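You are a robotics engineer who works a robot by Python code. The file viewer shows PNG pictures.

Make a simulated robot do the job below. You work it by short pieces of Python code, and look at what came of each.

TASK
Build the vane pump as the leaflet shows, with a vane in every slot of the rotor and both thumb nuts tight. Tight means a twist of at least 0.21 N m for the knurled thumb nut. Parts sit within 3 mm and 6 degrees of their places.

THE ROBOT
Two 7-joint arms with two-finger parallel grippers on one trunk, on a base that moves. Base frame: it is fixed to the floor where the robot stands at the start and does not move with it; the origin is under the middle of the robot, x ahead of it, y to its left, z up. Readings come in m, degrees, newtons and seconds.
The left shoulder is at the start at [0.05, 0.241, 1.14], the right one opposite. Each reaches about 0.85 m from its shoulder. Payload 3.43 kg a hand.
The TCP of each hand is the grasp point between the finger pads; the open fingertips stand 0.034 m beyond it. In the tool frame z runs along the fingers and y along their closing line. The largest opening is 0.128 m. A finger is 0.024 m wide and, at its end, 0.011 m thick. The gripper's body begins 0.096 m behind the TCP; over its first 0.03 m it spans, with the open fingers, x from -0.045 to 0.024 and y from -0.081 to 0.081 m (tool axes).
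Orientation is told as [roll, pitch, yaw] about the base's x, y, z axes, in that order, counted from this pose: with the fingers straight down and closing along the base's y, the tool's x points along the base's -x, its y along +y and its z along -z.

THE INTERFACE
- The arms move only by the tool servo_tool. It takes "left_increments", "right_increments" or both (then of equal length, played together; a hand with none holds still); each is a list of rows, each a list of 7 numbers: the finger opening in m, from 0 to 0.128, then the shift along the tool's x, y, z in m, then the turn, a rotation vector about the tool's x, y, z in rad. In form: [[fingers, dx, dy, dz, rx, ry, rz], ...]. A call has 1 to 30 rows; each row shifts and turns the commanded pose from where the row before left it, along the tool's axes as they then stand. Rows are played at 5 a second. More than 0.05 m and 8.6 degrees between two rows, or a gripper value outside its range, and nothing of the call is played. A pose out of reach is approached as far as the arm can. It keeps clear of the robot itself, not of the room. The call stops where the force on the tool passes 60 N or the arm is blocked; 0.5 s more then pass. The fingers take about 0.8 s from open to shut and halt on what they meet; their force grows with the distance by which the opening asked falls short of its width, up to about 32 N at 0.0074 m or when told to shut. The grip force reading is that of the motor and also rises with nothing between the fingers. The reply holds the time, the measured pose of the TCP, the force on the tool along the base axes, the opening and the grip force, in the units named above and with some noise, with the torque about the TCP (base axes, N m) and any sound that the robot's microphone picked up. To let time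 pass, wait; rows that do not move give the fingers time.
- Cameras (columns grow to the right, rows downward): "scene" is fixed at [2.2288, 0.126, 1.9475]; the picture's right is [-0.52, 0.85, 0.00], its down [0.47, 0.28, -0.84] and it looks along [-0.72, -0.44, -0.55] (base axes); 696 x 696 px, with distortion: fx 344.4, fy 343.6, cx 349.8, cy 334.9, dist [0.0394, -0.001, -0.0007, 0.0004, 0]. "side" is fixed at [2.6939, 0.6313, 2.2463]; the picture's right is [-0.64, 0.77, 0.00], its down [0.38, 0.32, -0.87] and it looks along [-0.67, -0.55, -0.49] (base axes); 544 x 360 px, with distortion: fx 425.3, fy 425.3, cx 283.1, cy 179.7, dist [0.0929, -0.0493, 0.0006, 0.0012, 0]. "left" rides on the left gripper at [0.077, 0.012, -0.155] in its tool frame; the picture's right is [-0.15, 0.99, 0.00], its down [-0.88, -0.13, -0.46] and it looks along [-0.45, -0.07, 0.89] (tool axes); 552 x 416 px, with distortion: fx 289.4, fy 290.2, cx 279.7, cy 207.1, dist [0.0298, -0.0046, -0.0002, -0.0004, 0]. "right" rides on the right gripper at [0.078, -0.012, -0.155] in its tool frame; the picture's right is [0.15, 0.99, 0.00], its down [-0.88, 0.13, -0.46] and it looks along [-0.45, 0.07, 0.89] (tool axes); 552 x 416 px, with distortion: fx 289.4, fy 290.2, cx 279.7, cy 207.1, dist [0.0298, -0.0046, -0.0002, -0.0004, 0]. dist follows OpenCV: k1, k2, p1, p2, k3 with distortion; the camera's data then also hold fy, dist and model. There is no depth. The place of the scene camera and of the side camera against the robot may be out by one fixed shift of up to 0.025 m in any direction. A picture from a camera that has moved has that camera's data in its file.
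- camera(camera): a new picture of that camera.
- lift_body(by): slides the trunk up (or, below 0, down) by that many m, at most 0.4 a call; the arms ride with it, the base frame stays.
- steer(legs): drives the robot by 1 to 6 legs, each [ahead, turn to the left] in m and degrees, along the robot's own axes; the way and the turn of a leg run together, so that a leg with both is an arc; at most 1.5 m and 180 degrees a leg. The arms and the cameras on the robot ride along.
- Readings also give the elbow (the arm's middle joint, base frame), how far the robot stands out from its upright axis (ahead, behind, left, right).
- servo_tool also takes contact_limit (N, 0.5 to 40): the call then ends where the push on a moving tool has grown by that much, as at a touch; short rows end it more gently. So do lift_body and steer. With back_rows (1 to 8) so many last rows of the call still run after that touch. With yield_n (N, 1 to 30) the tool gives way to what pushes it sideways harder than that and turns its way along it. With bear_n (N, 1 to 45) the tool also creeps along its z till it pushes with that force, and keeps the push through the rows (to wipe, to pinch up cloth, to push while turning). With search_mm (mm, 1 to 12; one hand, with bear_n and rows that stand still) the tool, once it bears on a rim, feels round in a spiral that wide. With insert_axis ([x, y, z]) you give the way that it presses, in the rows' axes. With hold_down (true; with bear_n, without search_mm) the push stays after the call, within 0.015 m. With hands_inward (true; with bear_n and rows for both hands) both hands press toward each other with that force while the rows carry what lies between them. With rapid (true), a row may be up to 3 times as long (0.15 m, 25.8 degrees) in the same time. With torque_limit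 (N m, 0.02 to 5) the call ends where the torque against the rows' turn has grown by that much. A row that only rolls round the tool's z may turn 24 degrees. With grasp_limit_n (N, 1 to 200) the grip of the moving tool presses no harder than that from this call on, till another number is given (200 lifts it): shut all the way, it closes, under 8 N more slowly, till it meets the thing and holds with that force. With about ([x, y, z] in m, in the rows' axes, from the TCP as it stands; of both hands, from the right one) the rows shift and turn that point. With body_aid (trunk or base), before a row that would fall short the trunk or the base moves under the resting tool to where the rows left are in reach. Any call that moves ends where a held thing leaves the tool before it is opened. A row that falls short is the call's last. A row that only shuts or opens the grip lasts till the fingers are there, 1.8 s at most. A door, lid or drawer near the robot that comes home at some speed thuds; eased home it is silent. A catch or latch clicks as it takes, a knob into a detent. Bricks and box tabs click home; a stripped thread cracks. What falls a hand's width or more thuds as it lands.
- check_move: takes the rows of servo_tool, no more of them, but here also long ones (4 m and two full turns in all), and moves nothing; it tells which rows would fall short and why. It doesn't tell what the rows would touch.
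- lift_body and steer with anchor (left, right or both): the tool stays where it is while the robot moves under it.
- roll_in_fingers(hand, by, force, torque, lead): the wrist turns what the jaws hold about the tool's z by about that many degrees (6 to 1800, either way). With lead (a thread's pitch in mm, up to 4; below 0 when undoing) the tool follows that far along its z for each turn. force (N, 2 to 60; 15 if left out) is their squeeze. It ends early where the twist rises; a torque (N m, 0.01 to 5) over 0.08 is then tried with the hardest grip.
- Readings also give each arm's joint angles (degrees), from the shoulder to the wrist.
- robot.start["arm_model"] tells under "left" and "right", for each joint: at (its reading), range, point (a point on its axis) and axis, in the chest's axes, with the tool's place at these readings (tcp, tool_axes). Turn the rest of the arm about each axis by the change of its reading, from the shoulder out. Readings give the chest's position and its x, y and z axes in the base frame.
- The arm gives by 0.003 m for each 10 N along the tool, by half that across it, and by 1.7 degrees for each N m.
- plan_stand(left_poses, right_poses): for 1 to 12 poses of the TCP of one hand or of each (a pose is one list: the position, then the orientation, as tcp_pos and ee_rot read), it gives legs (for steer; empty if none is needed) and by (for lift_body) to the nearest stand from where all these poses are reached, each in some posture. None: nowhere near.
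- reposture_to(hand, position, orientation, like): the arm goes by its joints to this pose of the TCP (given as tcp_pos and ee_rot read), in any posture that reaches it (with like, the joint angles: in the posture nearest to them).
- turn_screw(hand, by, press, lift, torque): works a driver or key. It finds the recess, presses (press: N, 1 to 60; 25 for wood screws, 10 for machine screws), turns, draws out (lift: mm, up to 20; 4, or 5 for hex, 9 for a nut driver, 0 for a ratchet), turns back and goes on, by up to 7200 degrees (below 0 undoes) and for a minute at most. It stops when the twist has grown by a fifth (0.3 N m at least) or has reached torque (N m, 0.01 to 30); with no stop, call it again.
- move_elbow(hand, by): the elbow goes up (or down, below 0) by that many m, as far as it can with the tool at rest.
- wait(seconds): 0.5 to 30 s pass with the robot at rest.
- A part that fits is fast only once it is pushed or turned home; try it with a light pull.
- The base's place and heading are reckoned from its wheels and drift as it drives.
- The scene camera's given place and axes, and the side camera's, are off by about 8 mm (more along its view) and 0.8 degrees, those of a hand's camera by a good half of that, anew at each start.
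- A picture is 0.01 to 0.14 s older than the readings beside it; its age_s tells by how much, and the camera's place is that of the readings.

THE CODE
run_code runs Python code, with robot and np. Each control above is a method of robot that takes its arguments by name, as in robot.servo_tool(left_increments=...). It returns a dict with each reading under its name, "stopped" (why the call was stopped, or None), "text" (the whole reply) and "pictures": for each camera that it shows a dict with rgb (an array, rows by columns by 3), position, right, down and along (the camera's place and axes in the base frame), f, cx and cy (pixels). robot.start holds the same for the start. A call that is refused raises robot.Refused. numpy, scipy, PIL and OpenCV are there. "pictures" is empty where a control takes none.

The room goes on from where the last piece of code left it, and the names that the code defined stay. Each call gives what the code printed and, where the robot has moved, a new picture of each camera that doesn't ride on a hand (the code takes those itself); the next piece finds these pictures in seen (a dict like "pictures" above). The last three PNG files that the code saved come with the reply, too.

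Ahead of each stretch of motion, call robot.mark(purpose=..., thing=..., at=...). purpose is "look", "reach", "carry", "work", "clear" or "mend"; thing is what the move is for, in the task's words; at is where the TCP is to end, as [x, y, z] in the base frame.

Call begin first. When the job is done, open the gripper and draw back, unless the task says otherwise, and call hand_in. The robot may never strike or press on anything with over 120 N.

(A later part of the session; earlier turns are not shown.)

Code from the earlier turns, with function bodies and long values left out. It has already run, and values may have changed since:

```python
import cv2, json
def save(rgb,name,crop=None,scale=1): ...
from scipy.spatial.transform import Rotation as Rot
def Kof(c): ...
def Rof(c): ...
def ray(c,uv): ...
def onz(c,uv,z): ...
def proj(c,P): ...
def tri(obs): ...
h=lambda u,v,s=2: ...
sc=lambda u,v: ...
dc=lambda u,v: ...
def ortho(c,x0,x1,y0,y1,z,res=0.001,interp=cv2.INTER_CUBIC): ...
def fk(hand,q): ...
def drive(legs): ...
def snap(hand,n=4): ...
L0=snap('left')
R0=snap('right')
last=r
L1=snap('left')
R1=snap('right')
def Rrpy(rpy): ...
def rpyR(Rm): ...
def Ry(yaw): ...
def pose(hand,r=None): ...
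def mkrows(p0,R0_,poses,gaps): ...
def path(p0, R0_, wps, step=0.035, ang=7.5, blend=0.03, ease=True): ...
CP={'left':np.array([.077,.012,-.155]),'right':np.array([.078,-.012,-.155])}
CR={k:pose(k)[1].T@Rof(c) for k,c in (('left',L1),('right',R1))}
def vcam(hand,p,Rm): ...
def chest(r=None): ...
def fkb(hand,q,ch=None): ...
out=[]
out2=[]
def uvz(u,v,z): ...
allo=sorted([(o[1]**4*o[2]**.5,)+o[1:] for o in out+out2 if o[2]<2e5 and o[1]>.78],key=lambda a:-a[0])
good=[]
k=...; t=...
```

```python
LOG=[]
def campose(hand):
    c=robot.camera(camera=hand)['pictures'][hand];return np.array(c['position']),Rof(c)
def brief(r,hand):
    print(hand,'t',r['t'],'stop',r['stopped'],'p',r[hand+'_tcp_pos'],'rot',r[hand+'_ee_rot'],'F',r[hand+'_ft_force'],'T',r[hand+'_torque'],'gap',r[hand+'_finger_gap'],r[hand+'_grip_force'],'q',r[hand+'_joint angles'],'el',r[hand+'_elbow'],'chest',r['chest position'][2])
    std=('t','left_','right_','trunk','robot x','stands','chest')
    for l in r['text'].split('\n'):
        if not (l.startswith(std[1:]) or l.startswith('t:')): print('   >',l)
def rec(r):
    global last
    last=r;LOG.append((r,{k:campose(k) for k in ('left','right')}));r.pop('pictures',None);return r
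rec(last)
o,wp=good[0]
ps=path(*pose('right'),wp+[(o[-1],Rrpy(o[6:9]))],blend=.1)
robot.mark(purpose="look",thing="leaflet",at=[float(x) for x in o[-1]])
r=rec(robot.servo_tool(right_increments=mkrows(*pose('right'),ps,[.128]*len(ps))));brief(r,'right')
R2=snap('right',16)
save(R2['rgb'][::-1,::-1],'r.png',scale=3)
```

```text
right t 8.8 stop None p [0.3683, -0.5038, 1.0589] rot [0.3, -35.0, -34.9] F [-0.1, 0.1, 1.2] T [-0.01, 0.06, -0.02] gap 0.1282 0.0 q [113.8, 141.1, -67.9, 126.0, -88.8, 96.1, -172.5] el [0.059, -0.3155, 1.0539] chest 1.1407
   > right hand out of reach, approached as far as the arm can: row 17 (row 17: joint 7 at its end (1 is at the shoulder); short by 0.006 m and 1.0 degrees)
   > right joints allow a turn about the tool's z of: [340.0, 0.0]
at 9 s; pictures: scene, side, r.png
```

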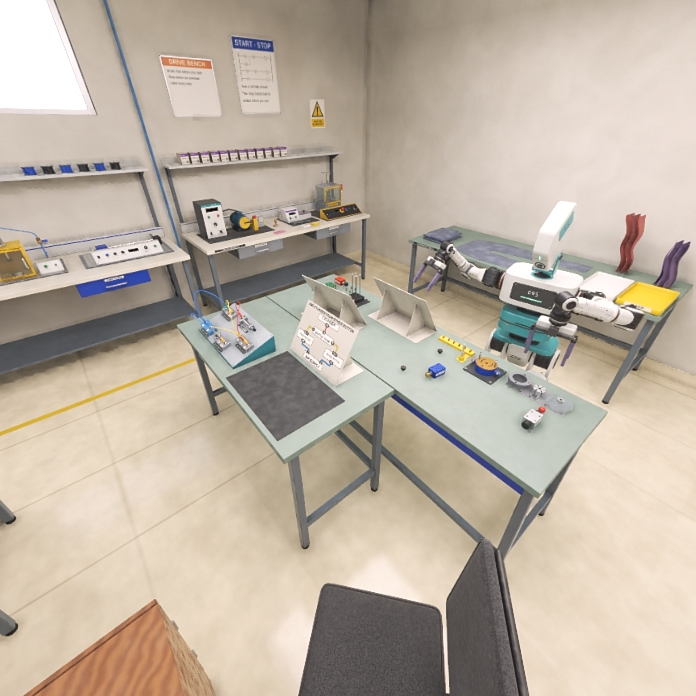

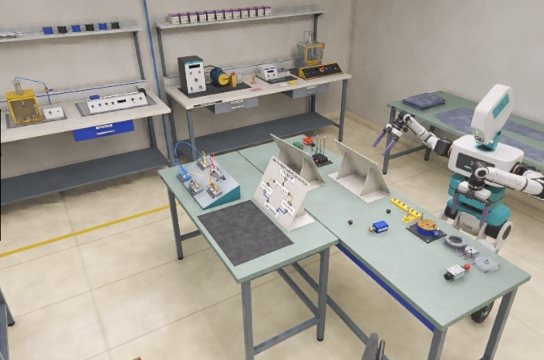

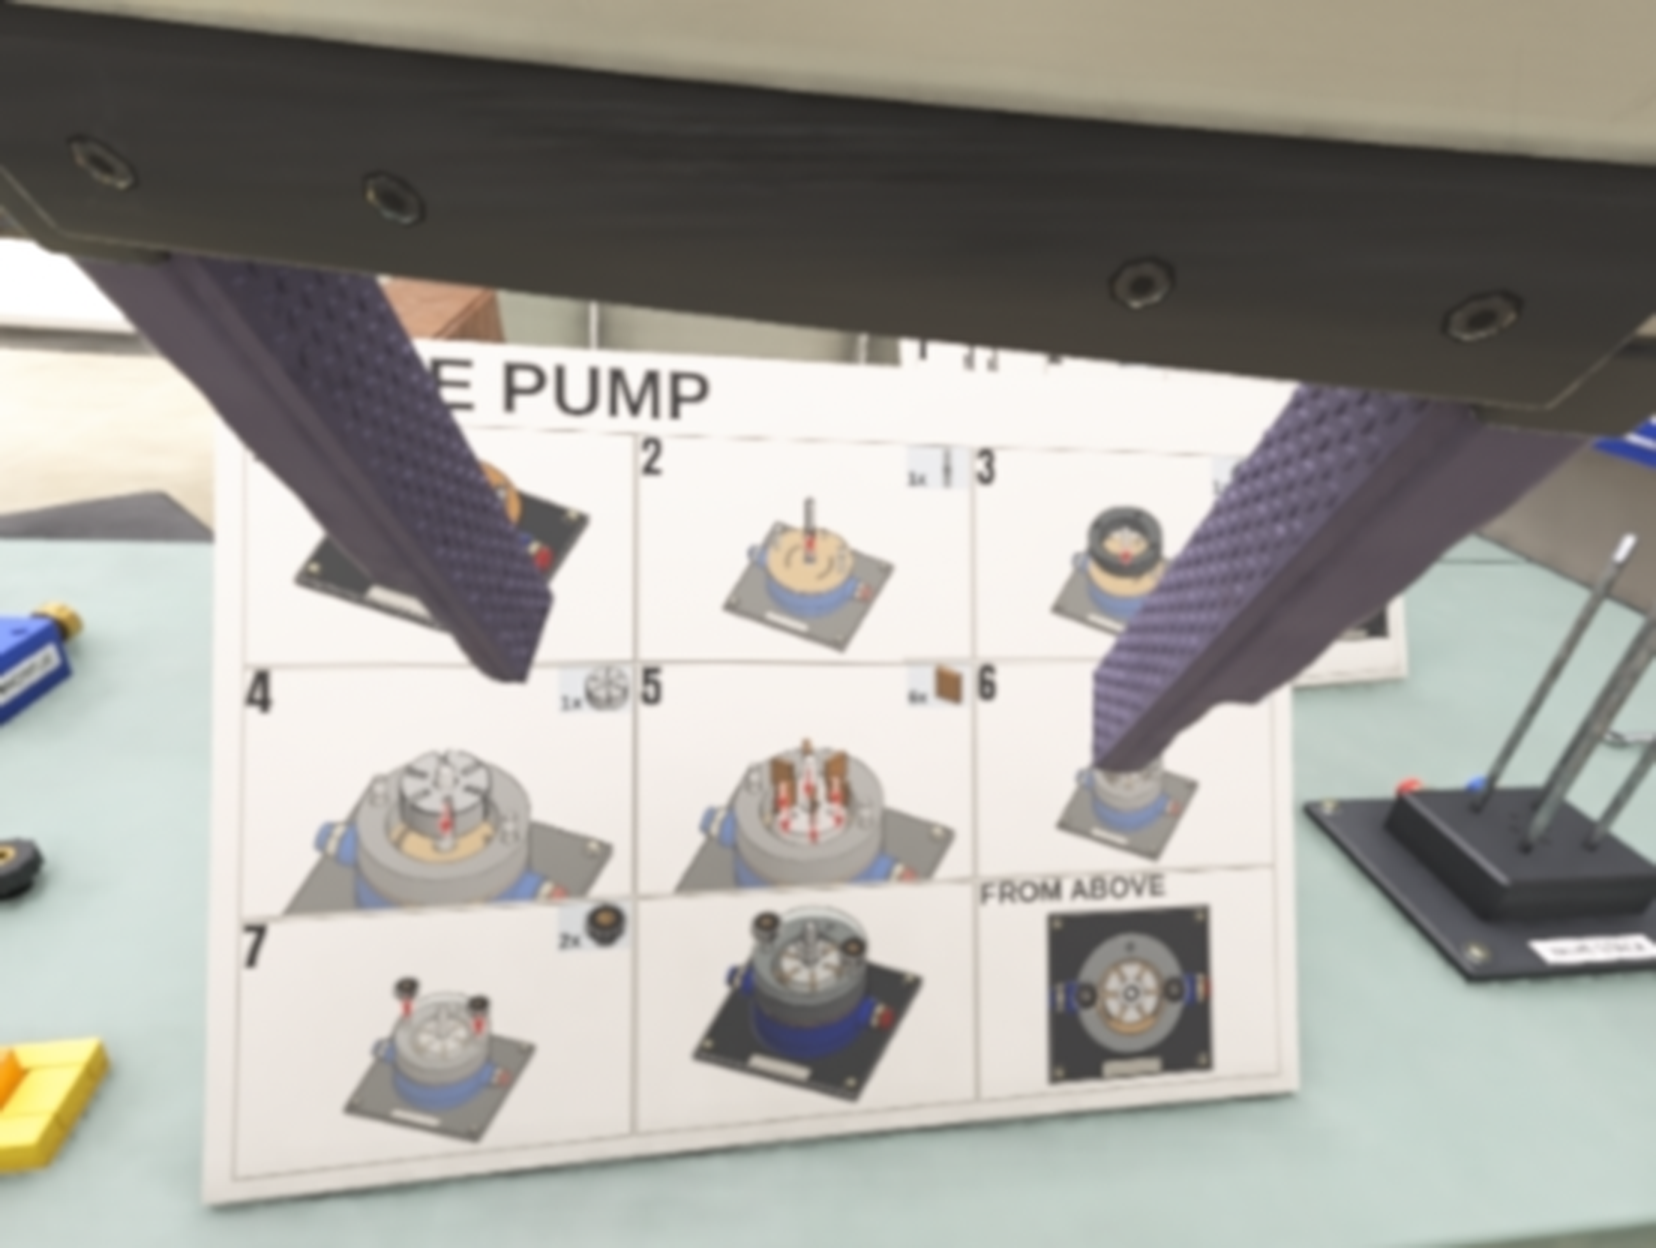

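```python
def sharp(rgb,sig=1.0,it=12):
    x=np.asarray(rgb,np.float32)+1;y=x.copy()
    for i in range(it):
        y*=cv2.GaussianBlur(x/cv2.GaussianBlur(y,(0,0),sig),(0,0),sig)
    return np.clip(y-1,0,255).astype(np.uint8)
im=sharp(R2['rgb'][::-1,::-1],0.9,20)
save(im,'a.png',crop=(210,140,420,225),scale=7)
save(im,'b.png',crop=(75,215,330,310),scale=6)
save(im,'c.png',crop=(210,245,430,375),scale=7)
```

```text
at 9 s; pictures: a.png, b.png, c.png
```

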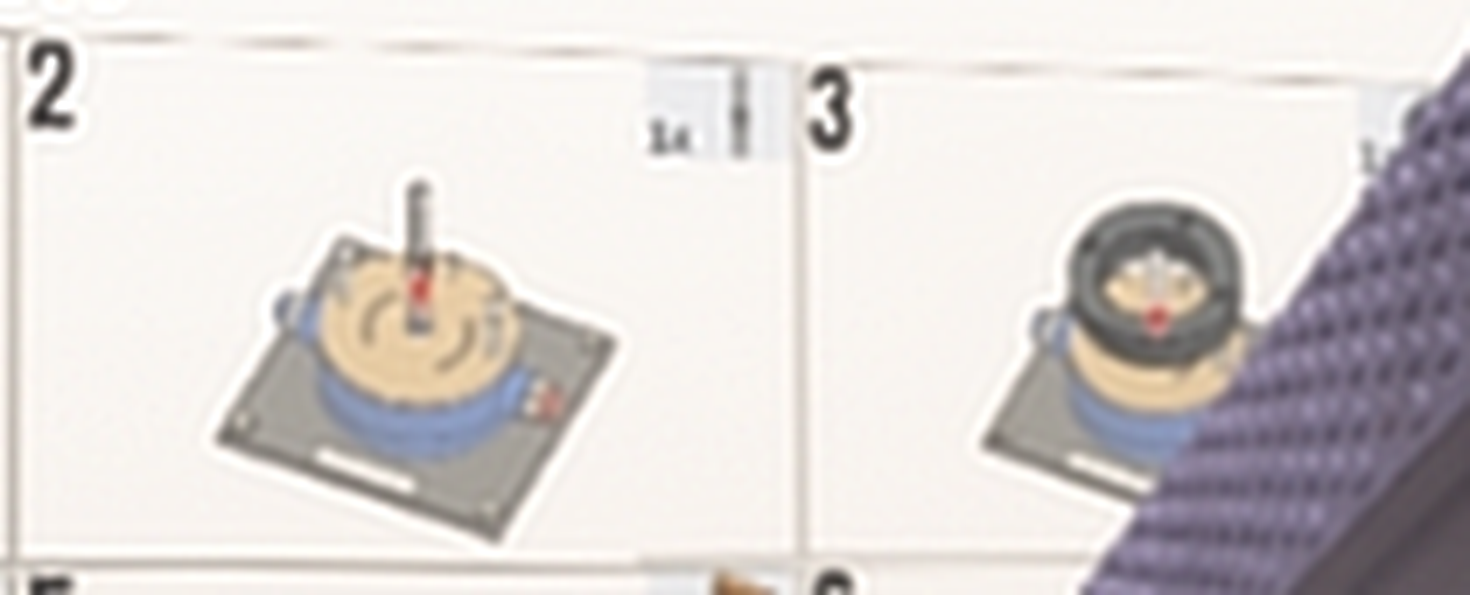

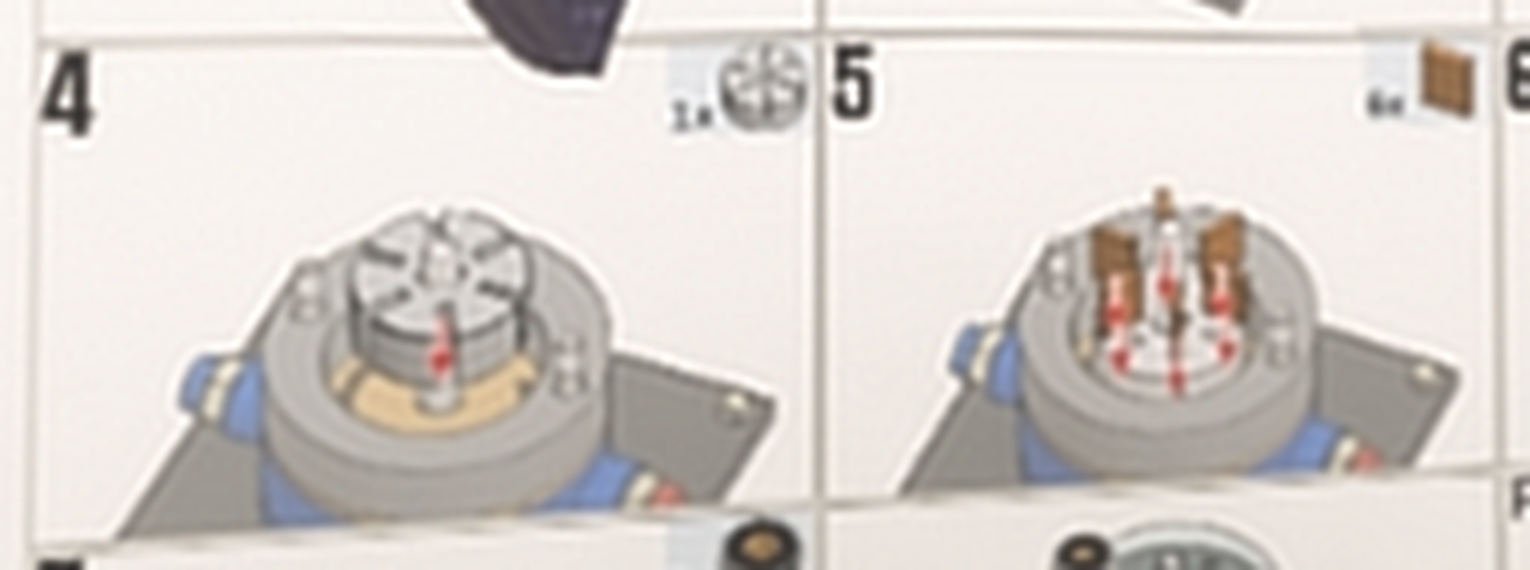

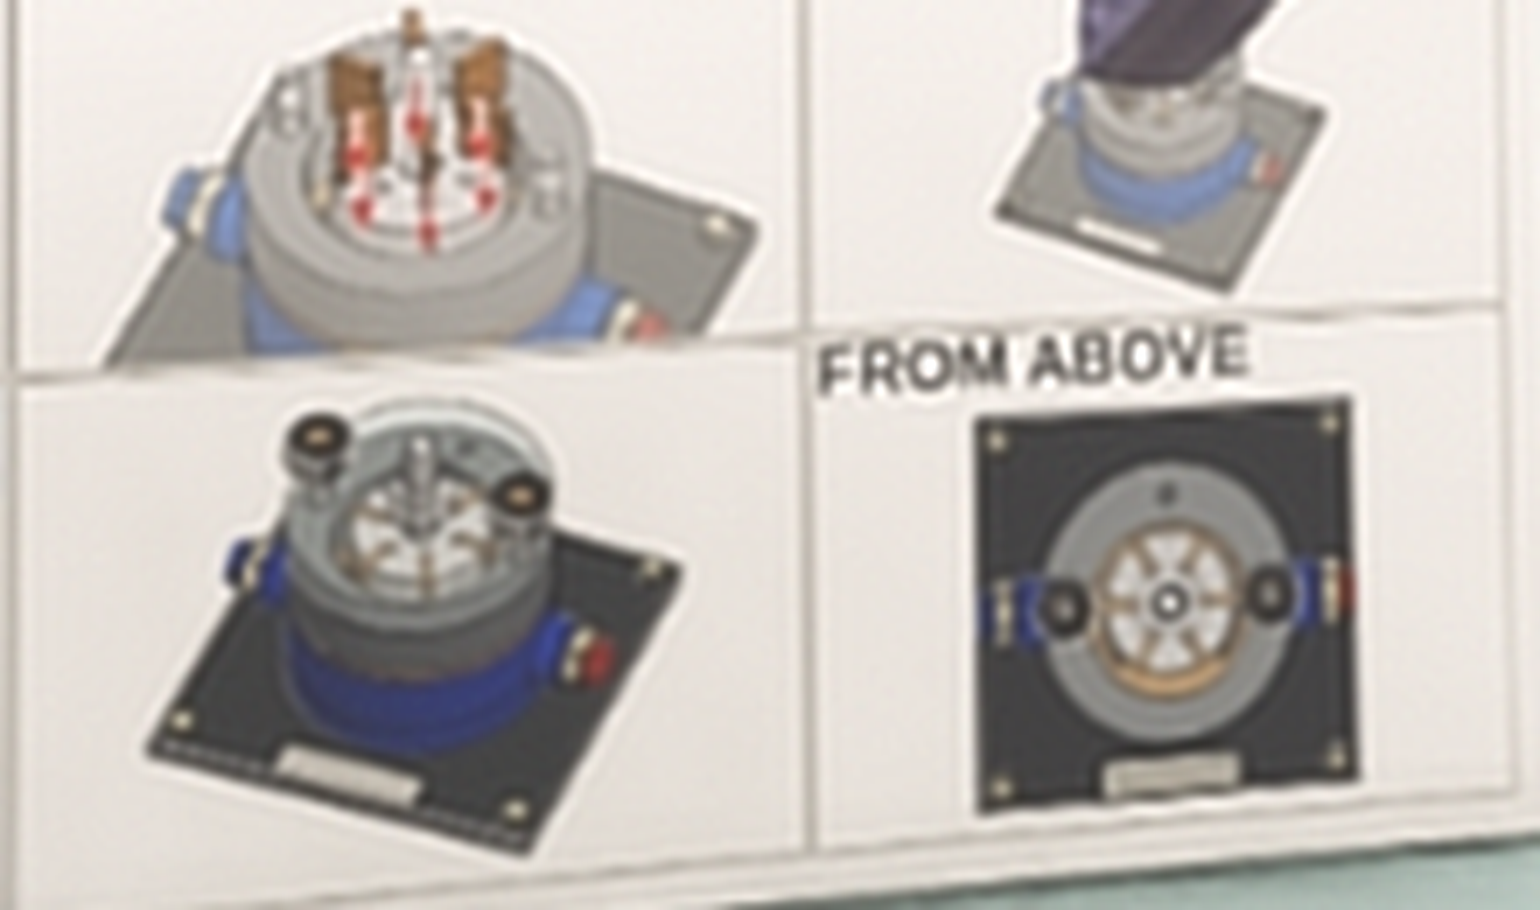

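```python
save(sharp(L0['rgb'],.6,10),'a.png',crop=(0,150,140,275),scale=9)
save(sharp(L1['rgb'],.6,10),'b.png',crop=(160,0,420,100),scale=6)
save(sharp(L1['rgb'],.6,10),'c.png',crop=(0,0,180,135),scale=8)
```

```text
at 9 s; pictures: a.png, b.png, c.png
```

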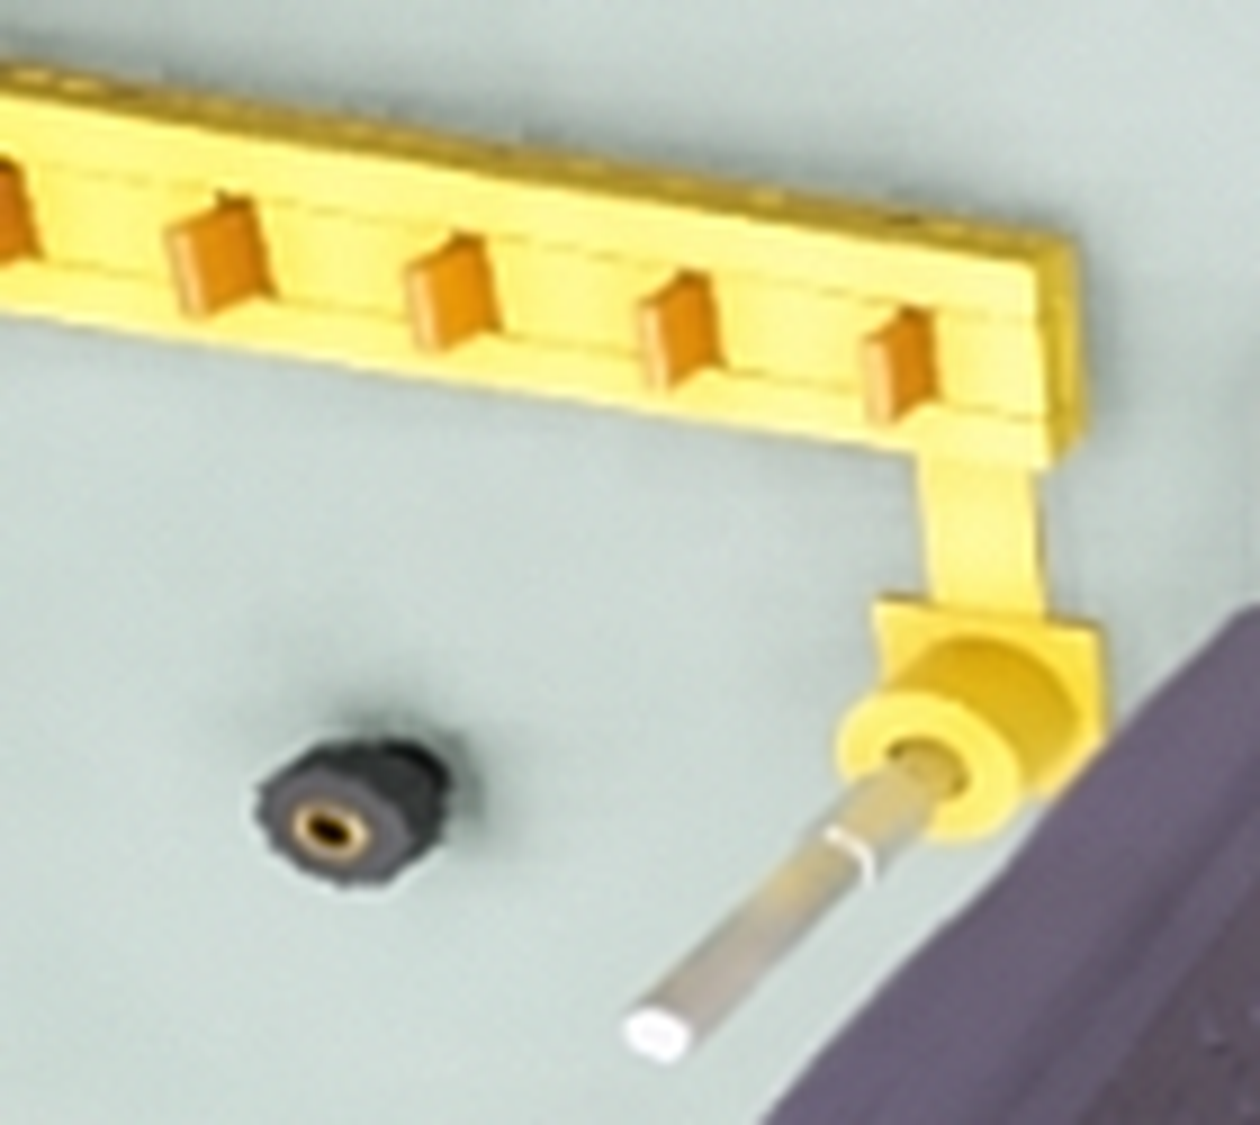

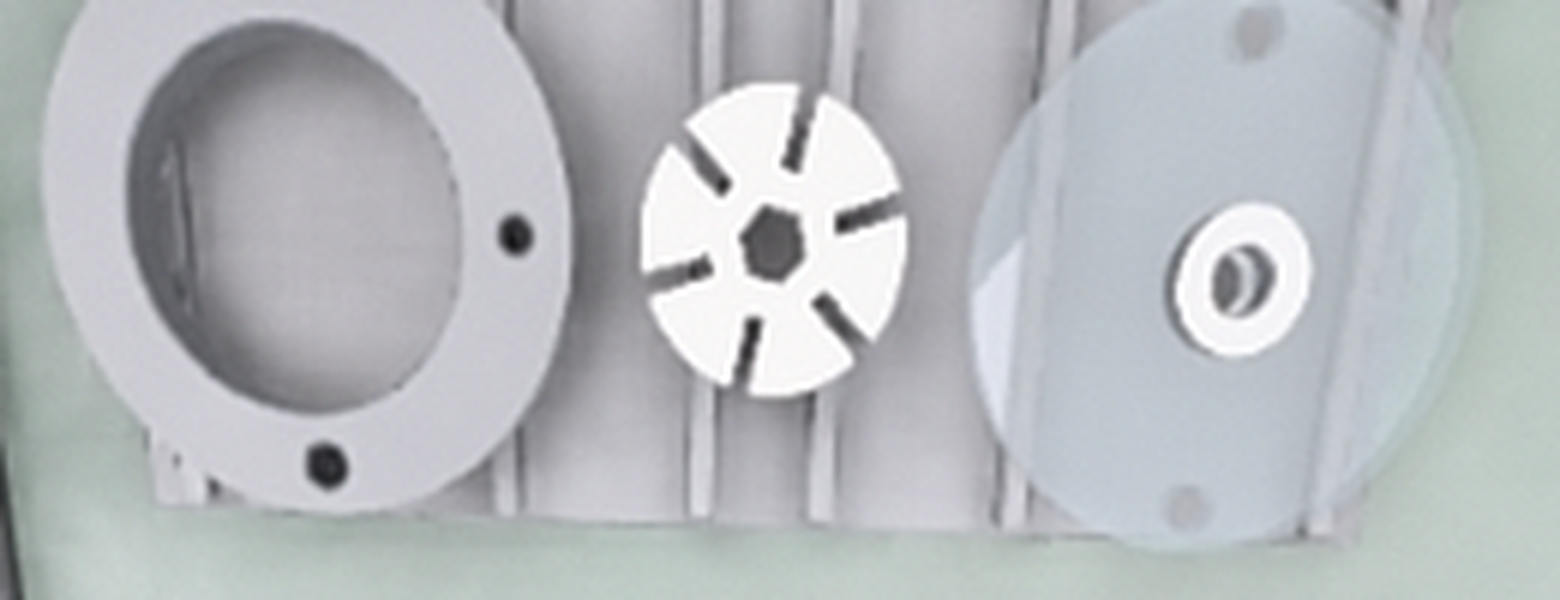

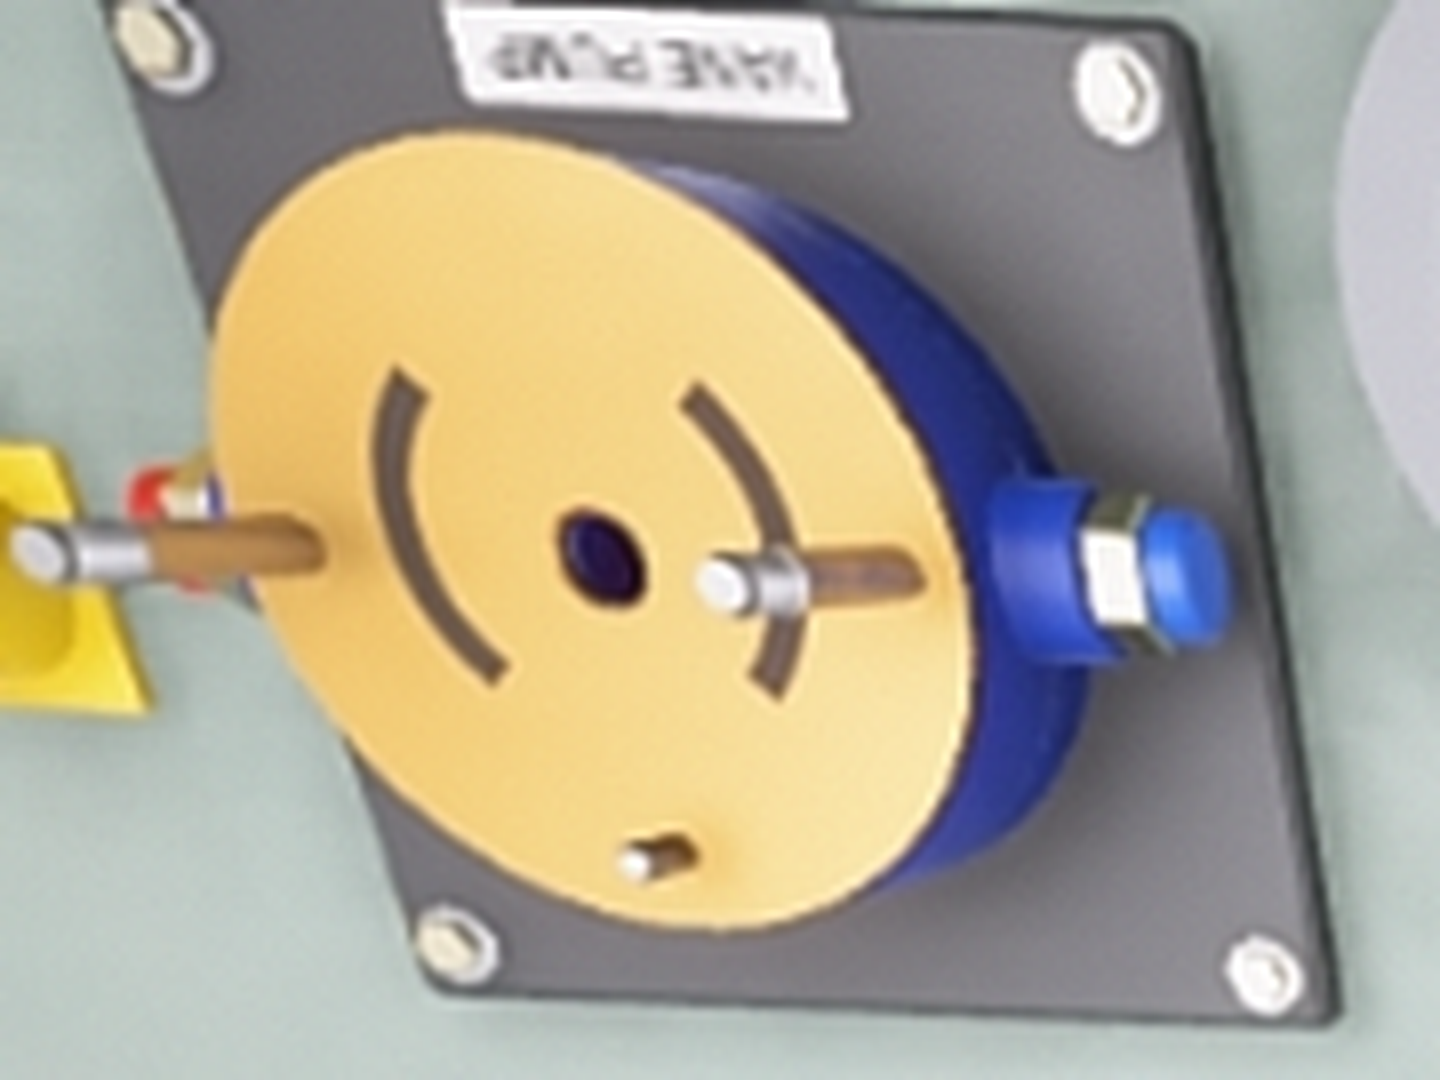

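```python
def tool_from_cam(hand,cp=None):
    p,M=cp or campose(hand)
    Rm=M@CR[hand].T
    return p-Rm@CP[hand],Rm
def refit_mount():
    for k in ('left','right'):
        o=[];q=[]
        for r,cp in LOG:
            p,Rm=pose(k,r);o.append(Rm.T@(cp[k][0]-p));q.append(Rm.T@cp[k][1])
        print(k,len(o),np.mean(o,0),np.std(o,0),Rot.from_matrix(np.array(q)).mean().as_matrix().T.ravel())
def nomR(s):
    M=np.array([[s*.1475,.9891,0],[-.8806,s*.1313,-.4553],[-.4503,s*.0672,.8903]]).T
    u,_,vt=np.linalg.svd(M);return u@vt
CR={'left':nomR(-1),'right':nomR(1)}
GAP={'left':.128,'right':.128}
def plan(hand,wps,gap=None,gspan=(0,1),start=None,**kw):
    p0,R0_=start or tool_from_cam(hand)
    ps=path(p0,R0_,wps,**kw);n=len(ps)
    g0=GAP[hand];g1=g0 if gap is None else gap
    gs=[g1 if (i+1)/n>gspan[0] else g0 for i in range(n)]
    return mkrows(p0,R0_,ps,gs)
def go(left=None,right=None,check=True,**kw):
    a={}
    n=max(len(x) for x in (left,right) if x)
    for k,x in (('left',left),('right',right)):
        if x: a[k+'_increments']=x+[[x[-1][0],0,0,0,0,0,0]]*(n-len(x))
    if check:
        t=robot.check_move(**a)['text']
        if 'every row' not in t: print('NOT RUN',t);raise RuntimeError(t)
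    r=rec(robot.servo_tool(**a,**kw))
    for k,x in (('left',left),('right',right)):
        if x:
            GAP[k]=x[-1][0];brief(r,k);p,Rm=tool_from_cam(k);print('   camtool',p,rpyR(Rm).round(2))
    return r
def mark(purpose,thing,at): robot.mark(purpose=purpose,thing=thing,at=[float(x) for x in at])
print(onz(R1,h(489,343),.908))
mark("reach","shaft",[0.670,-0.140,0.915])
go(right=plan('right',[(uvz(.53,-.22,1.0),Rrpy([0,-14,-25])),(uvz(.585,-.06,.99),Ry(-19))],gap=.07,blend=.1))
R3=snap('right',8);save(R3['rgb'],'r.png',scale=2)
```

```text
[ 0.6717 -0.1416  0.908 ]
right t 11.4 stop None p [0.5336, -0.2452, 0.9881] rot [-0.6, 0.2, -19.0] F [0.3, 1.2, 0.2] T [-0.03, 0.02, 0.01] gap 0.07 0.0 q [93.4, 80.2, -73.5, 135.4, -75.3, 103.8, -112.8] el [0.3282, -0.449, 1.1504] chest 1.1403
   > right joints allow a turn about the tool's z of: [280.0, -60.0]
   camtool [ 0.533  -0.2468  0.9886] [ -0.47   0.02 -19.  ]
at 11 s; pictures: scene, side, r.png
```

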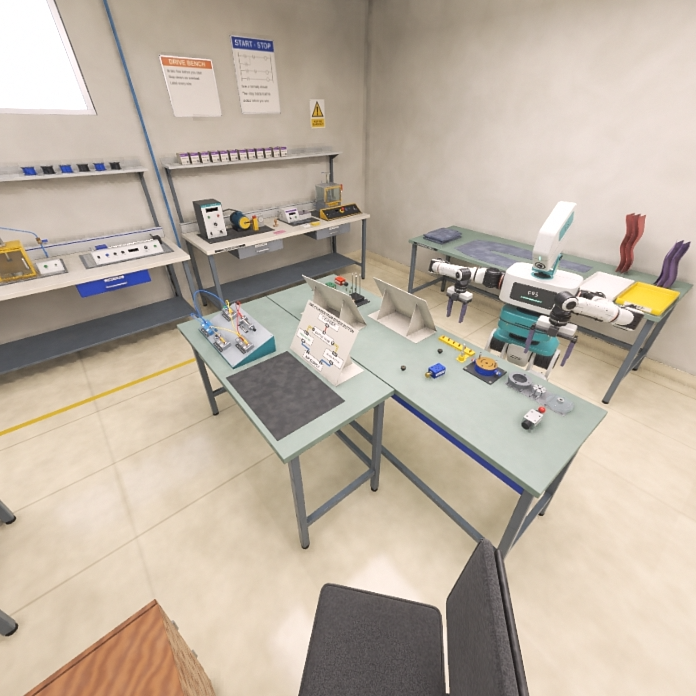

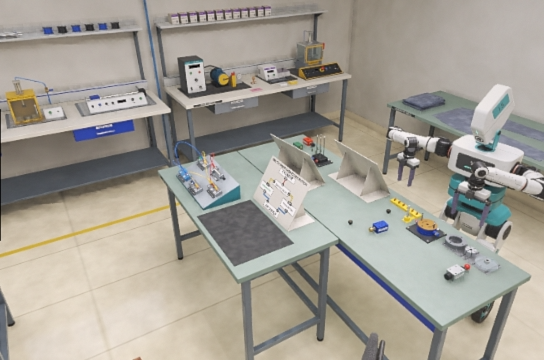

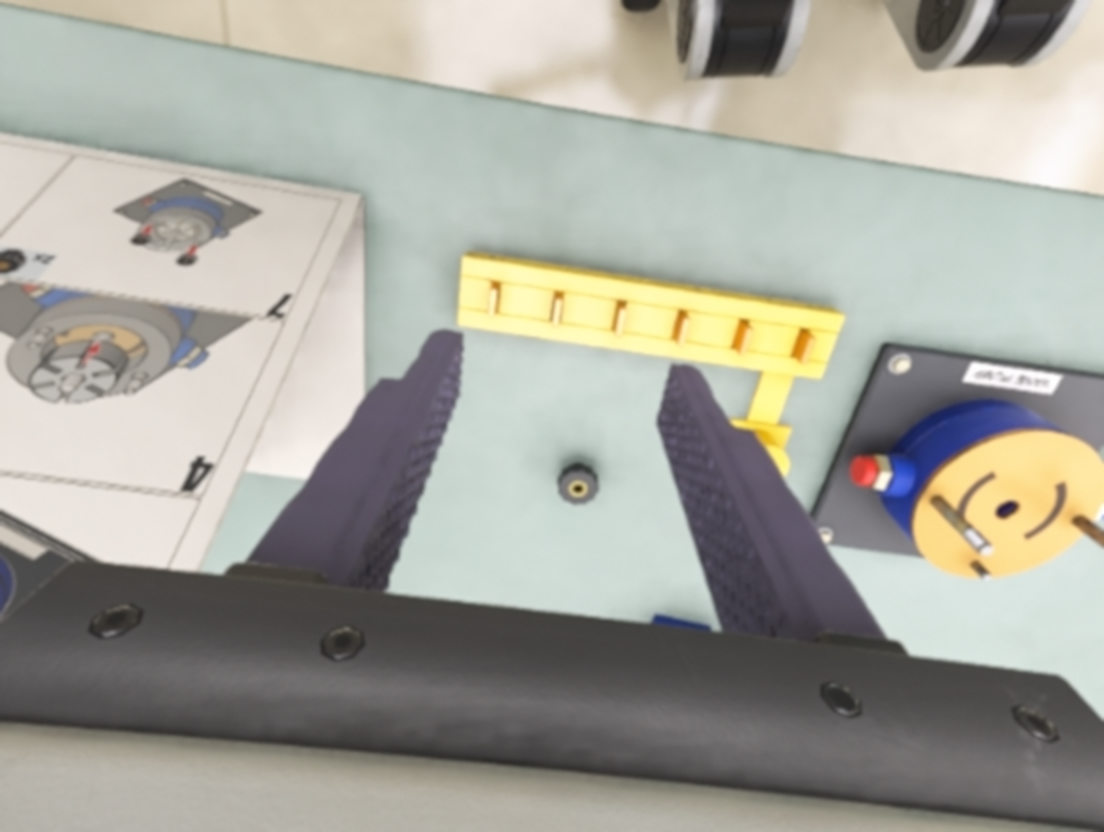

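```python
go(right=plan('right',[((0.670,-0.1405,.972),Ry(-19))],gap=.036))
R4=snap('right',8);save(R4['rgb'],'r.png',scale=2)
save(sharp(R4['rgb'],.9,15),'a.png',crop=(220,140,360,260),scale=9)
```

```text
right t 13.2 stop None p [0.671, -0.1412, 0.9723] rot [0.1, -0.1, -19.0] F [0.3, -0.7, 0.7] T [0.0, -0.04, -0.03] gap 0.0358 0.0 q [91.0, 46.1, -78.7, 112.2, -84.8, 100.7, -103.1] el [0.4986, -0.3809, 1.1499] chest 1.1431
   > right joints allow a turn about the tool's z of: [270.0, -70.0]
   camtool [ 0.6709 -0.1411  0.9726] [  0.14  -0.13 -19.08]
at 13 s; pictures: scene, side, r.png, a.png
```

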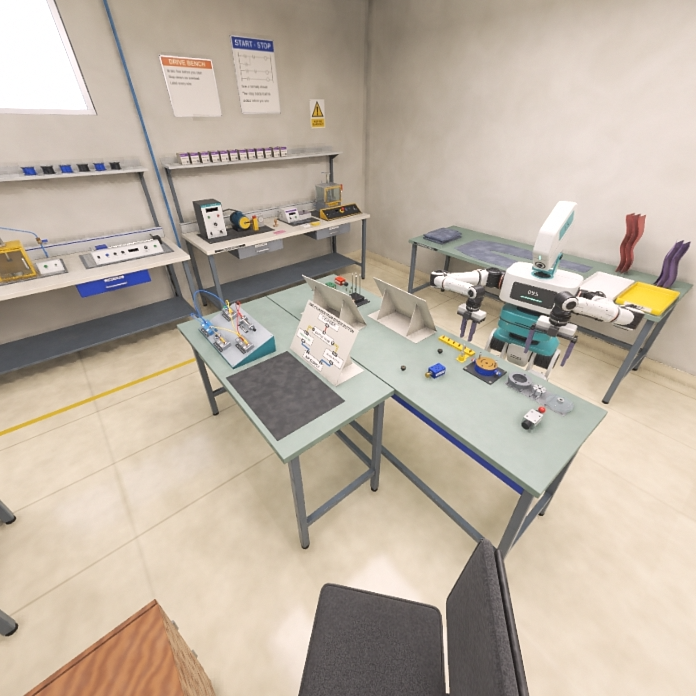

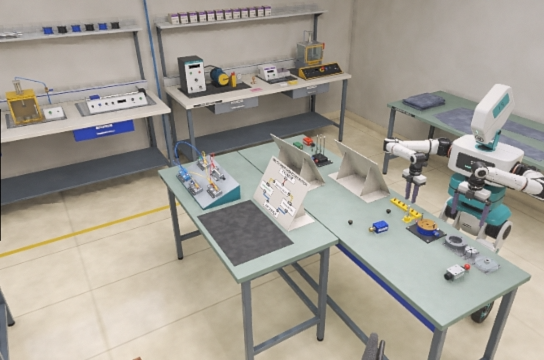

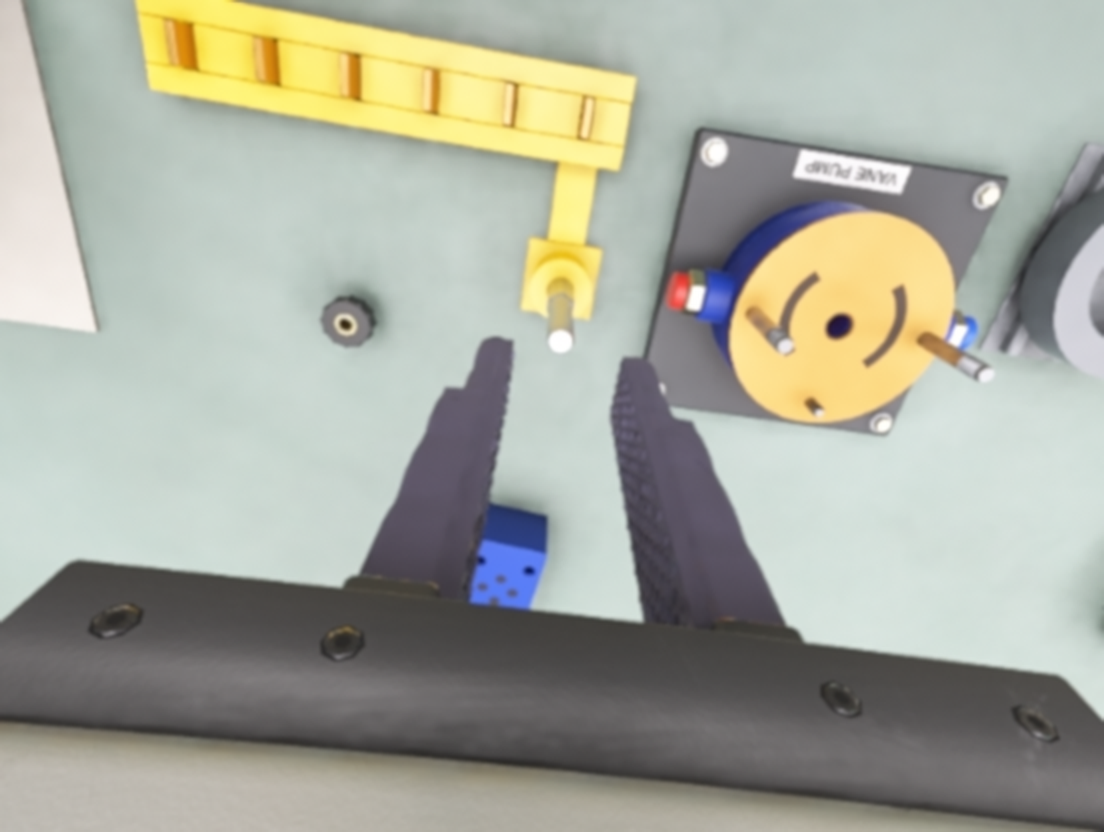

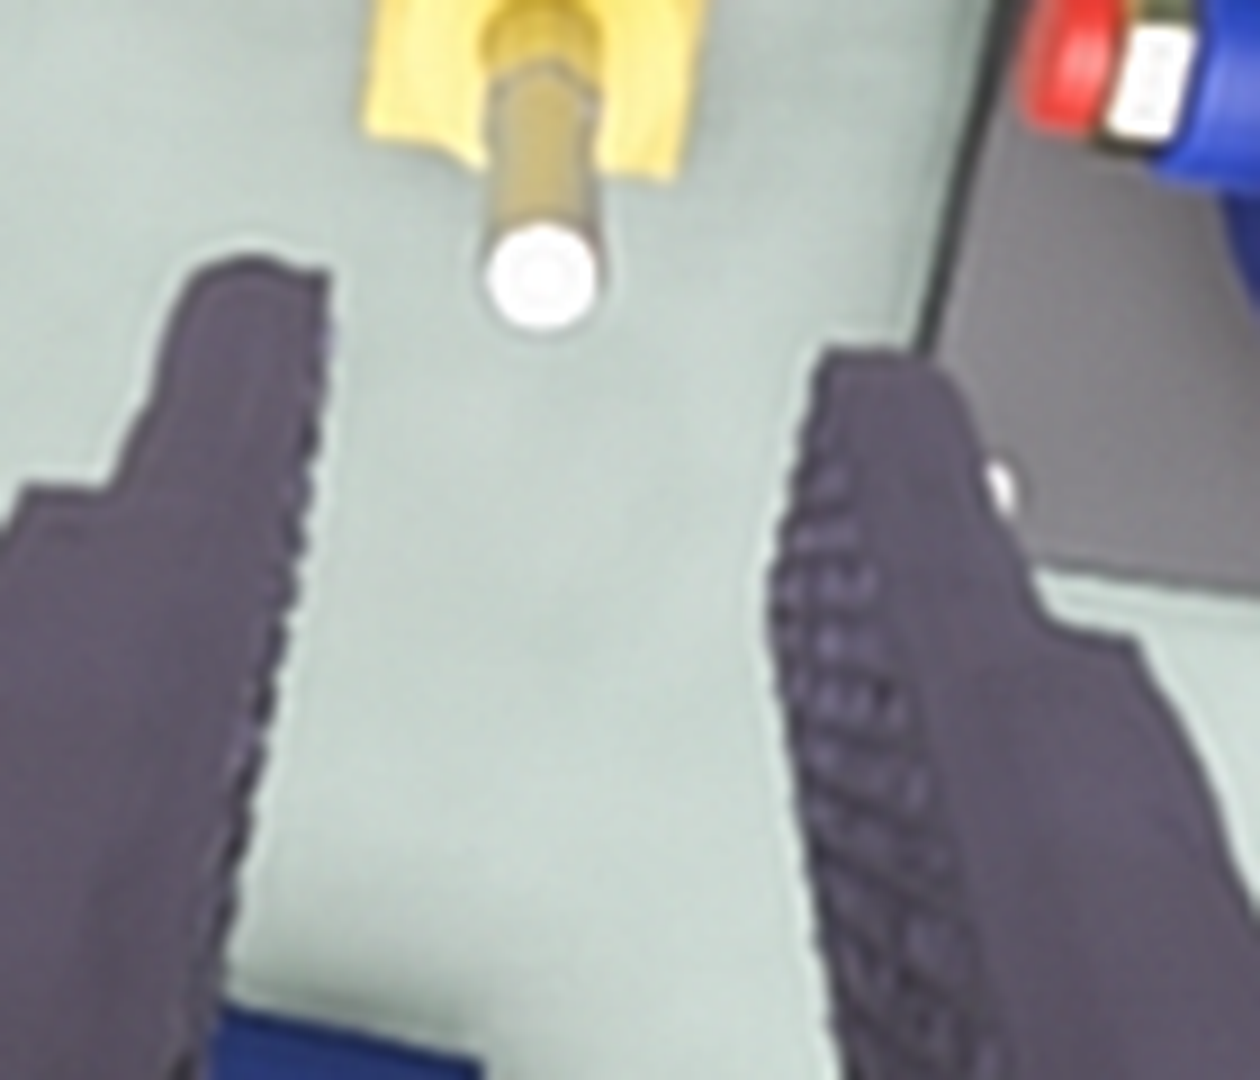

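```python
def tiles(items,name,half=20,scale=14,cols=2,marks=None):
    ims=[]
    for i,(rgb,(u,v)) in enumerate(items):
        u0,v0=int(u)-half,int(v)-half
        M=np.array([[1/scale,0,u0],[0,1/scale,v0]])
        t=cv2.warpAffine(np.ascontiguousarray(rgb),M,(2*half*scale,2*half*scale),flags=cv2.INTER_CUBIC|cv2.WARP_INVERSE_MAP)
        for k in range(0,2*half):
            if (u0+k)%5==0: cv2.line(t,(k*scale,0),(k*scale,8),(255,0,0),1);cv2.putText(t,str(u0+k),(k*scale-12,20),0,.4,(255,0,0),1)
            if (v0+k)%5==0: cv2.line(t,(0,k*scale),(8,k*scale),(255,0,0),1);cv2.putText(t,str(v0+k),(10,k*scale+4),0,.4,(255,0,0),1)
            for j in range(2*half):
                if (u0+k)%5==0 and (v0+j)%5==0: cv2.circle(t,(k*scale,j*scale),1,(255,0,0),-1)
        ims.append(t)
    while len(ims)%cols: ims.append(ims[0]*0)
    save(np.vstack([np.hstack(ims[i:i+cols]) for i in range(0,len(ims),cols)]),name)
tiles([(R0['rgb'],(182,175)),(R0['rgb'],(380,202)),(L1['rgb'],(188,198)),(L1['rgb'],(390,171))],'a.png',half=25,scale=12)
```

```text
at 13 s; pictures: a.png
```

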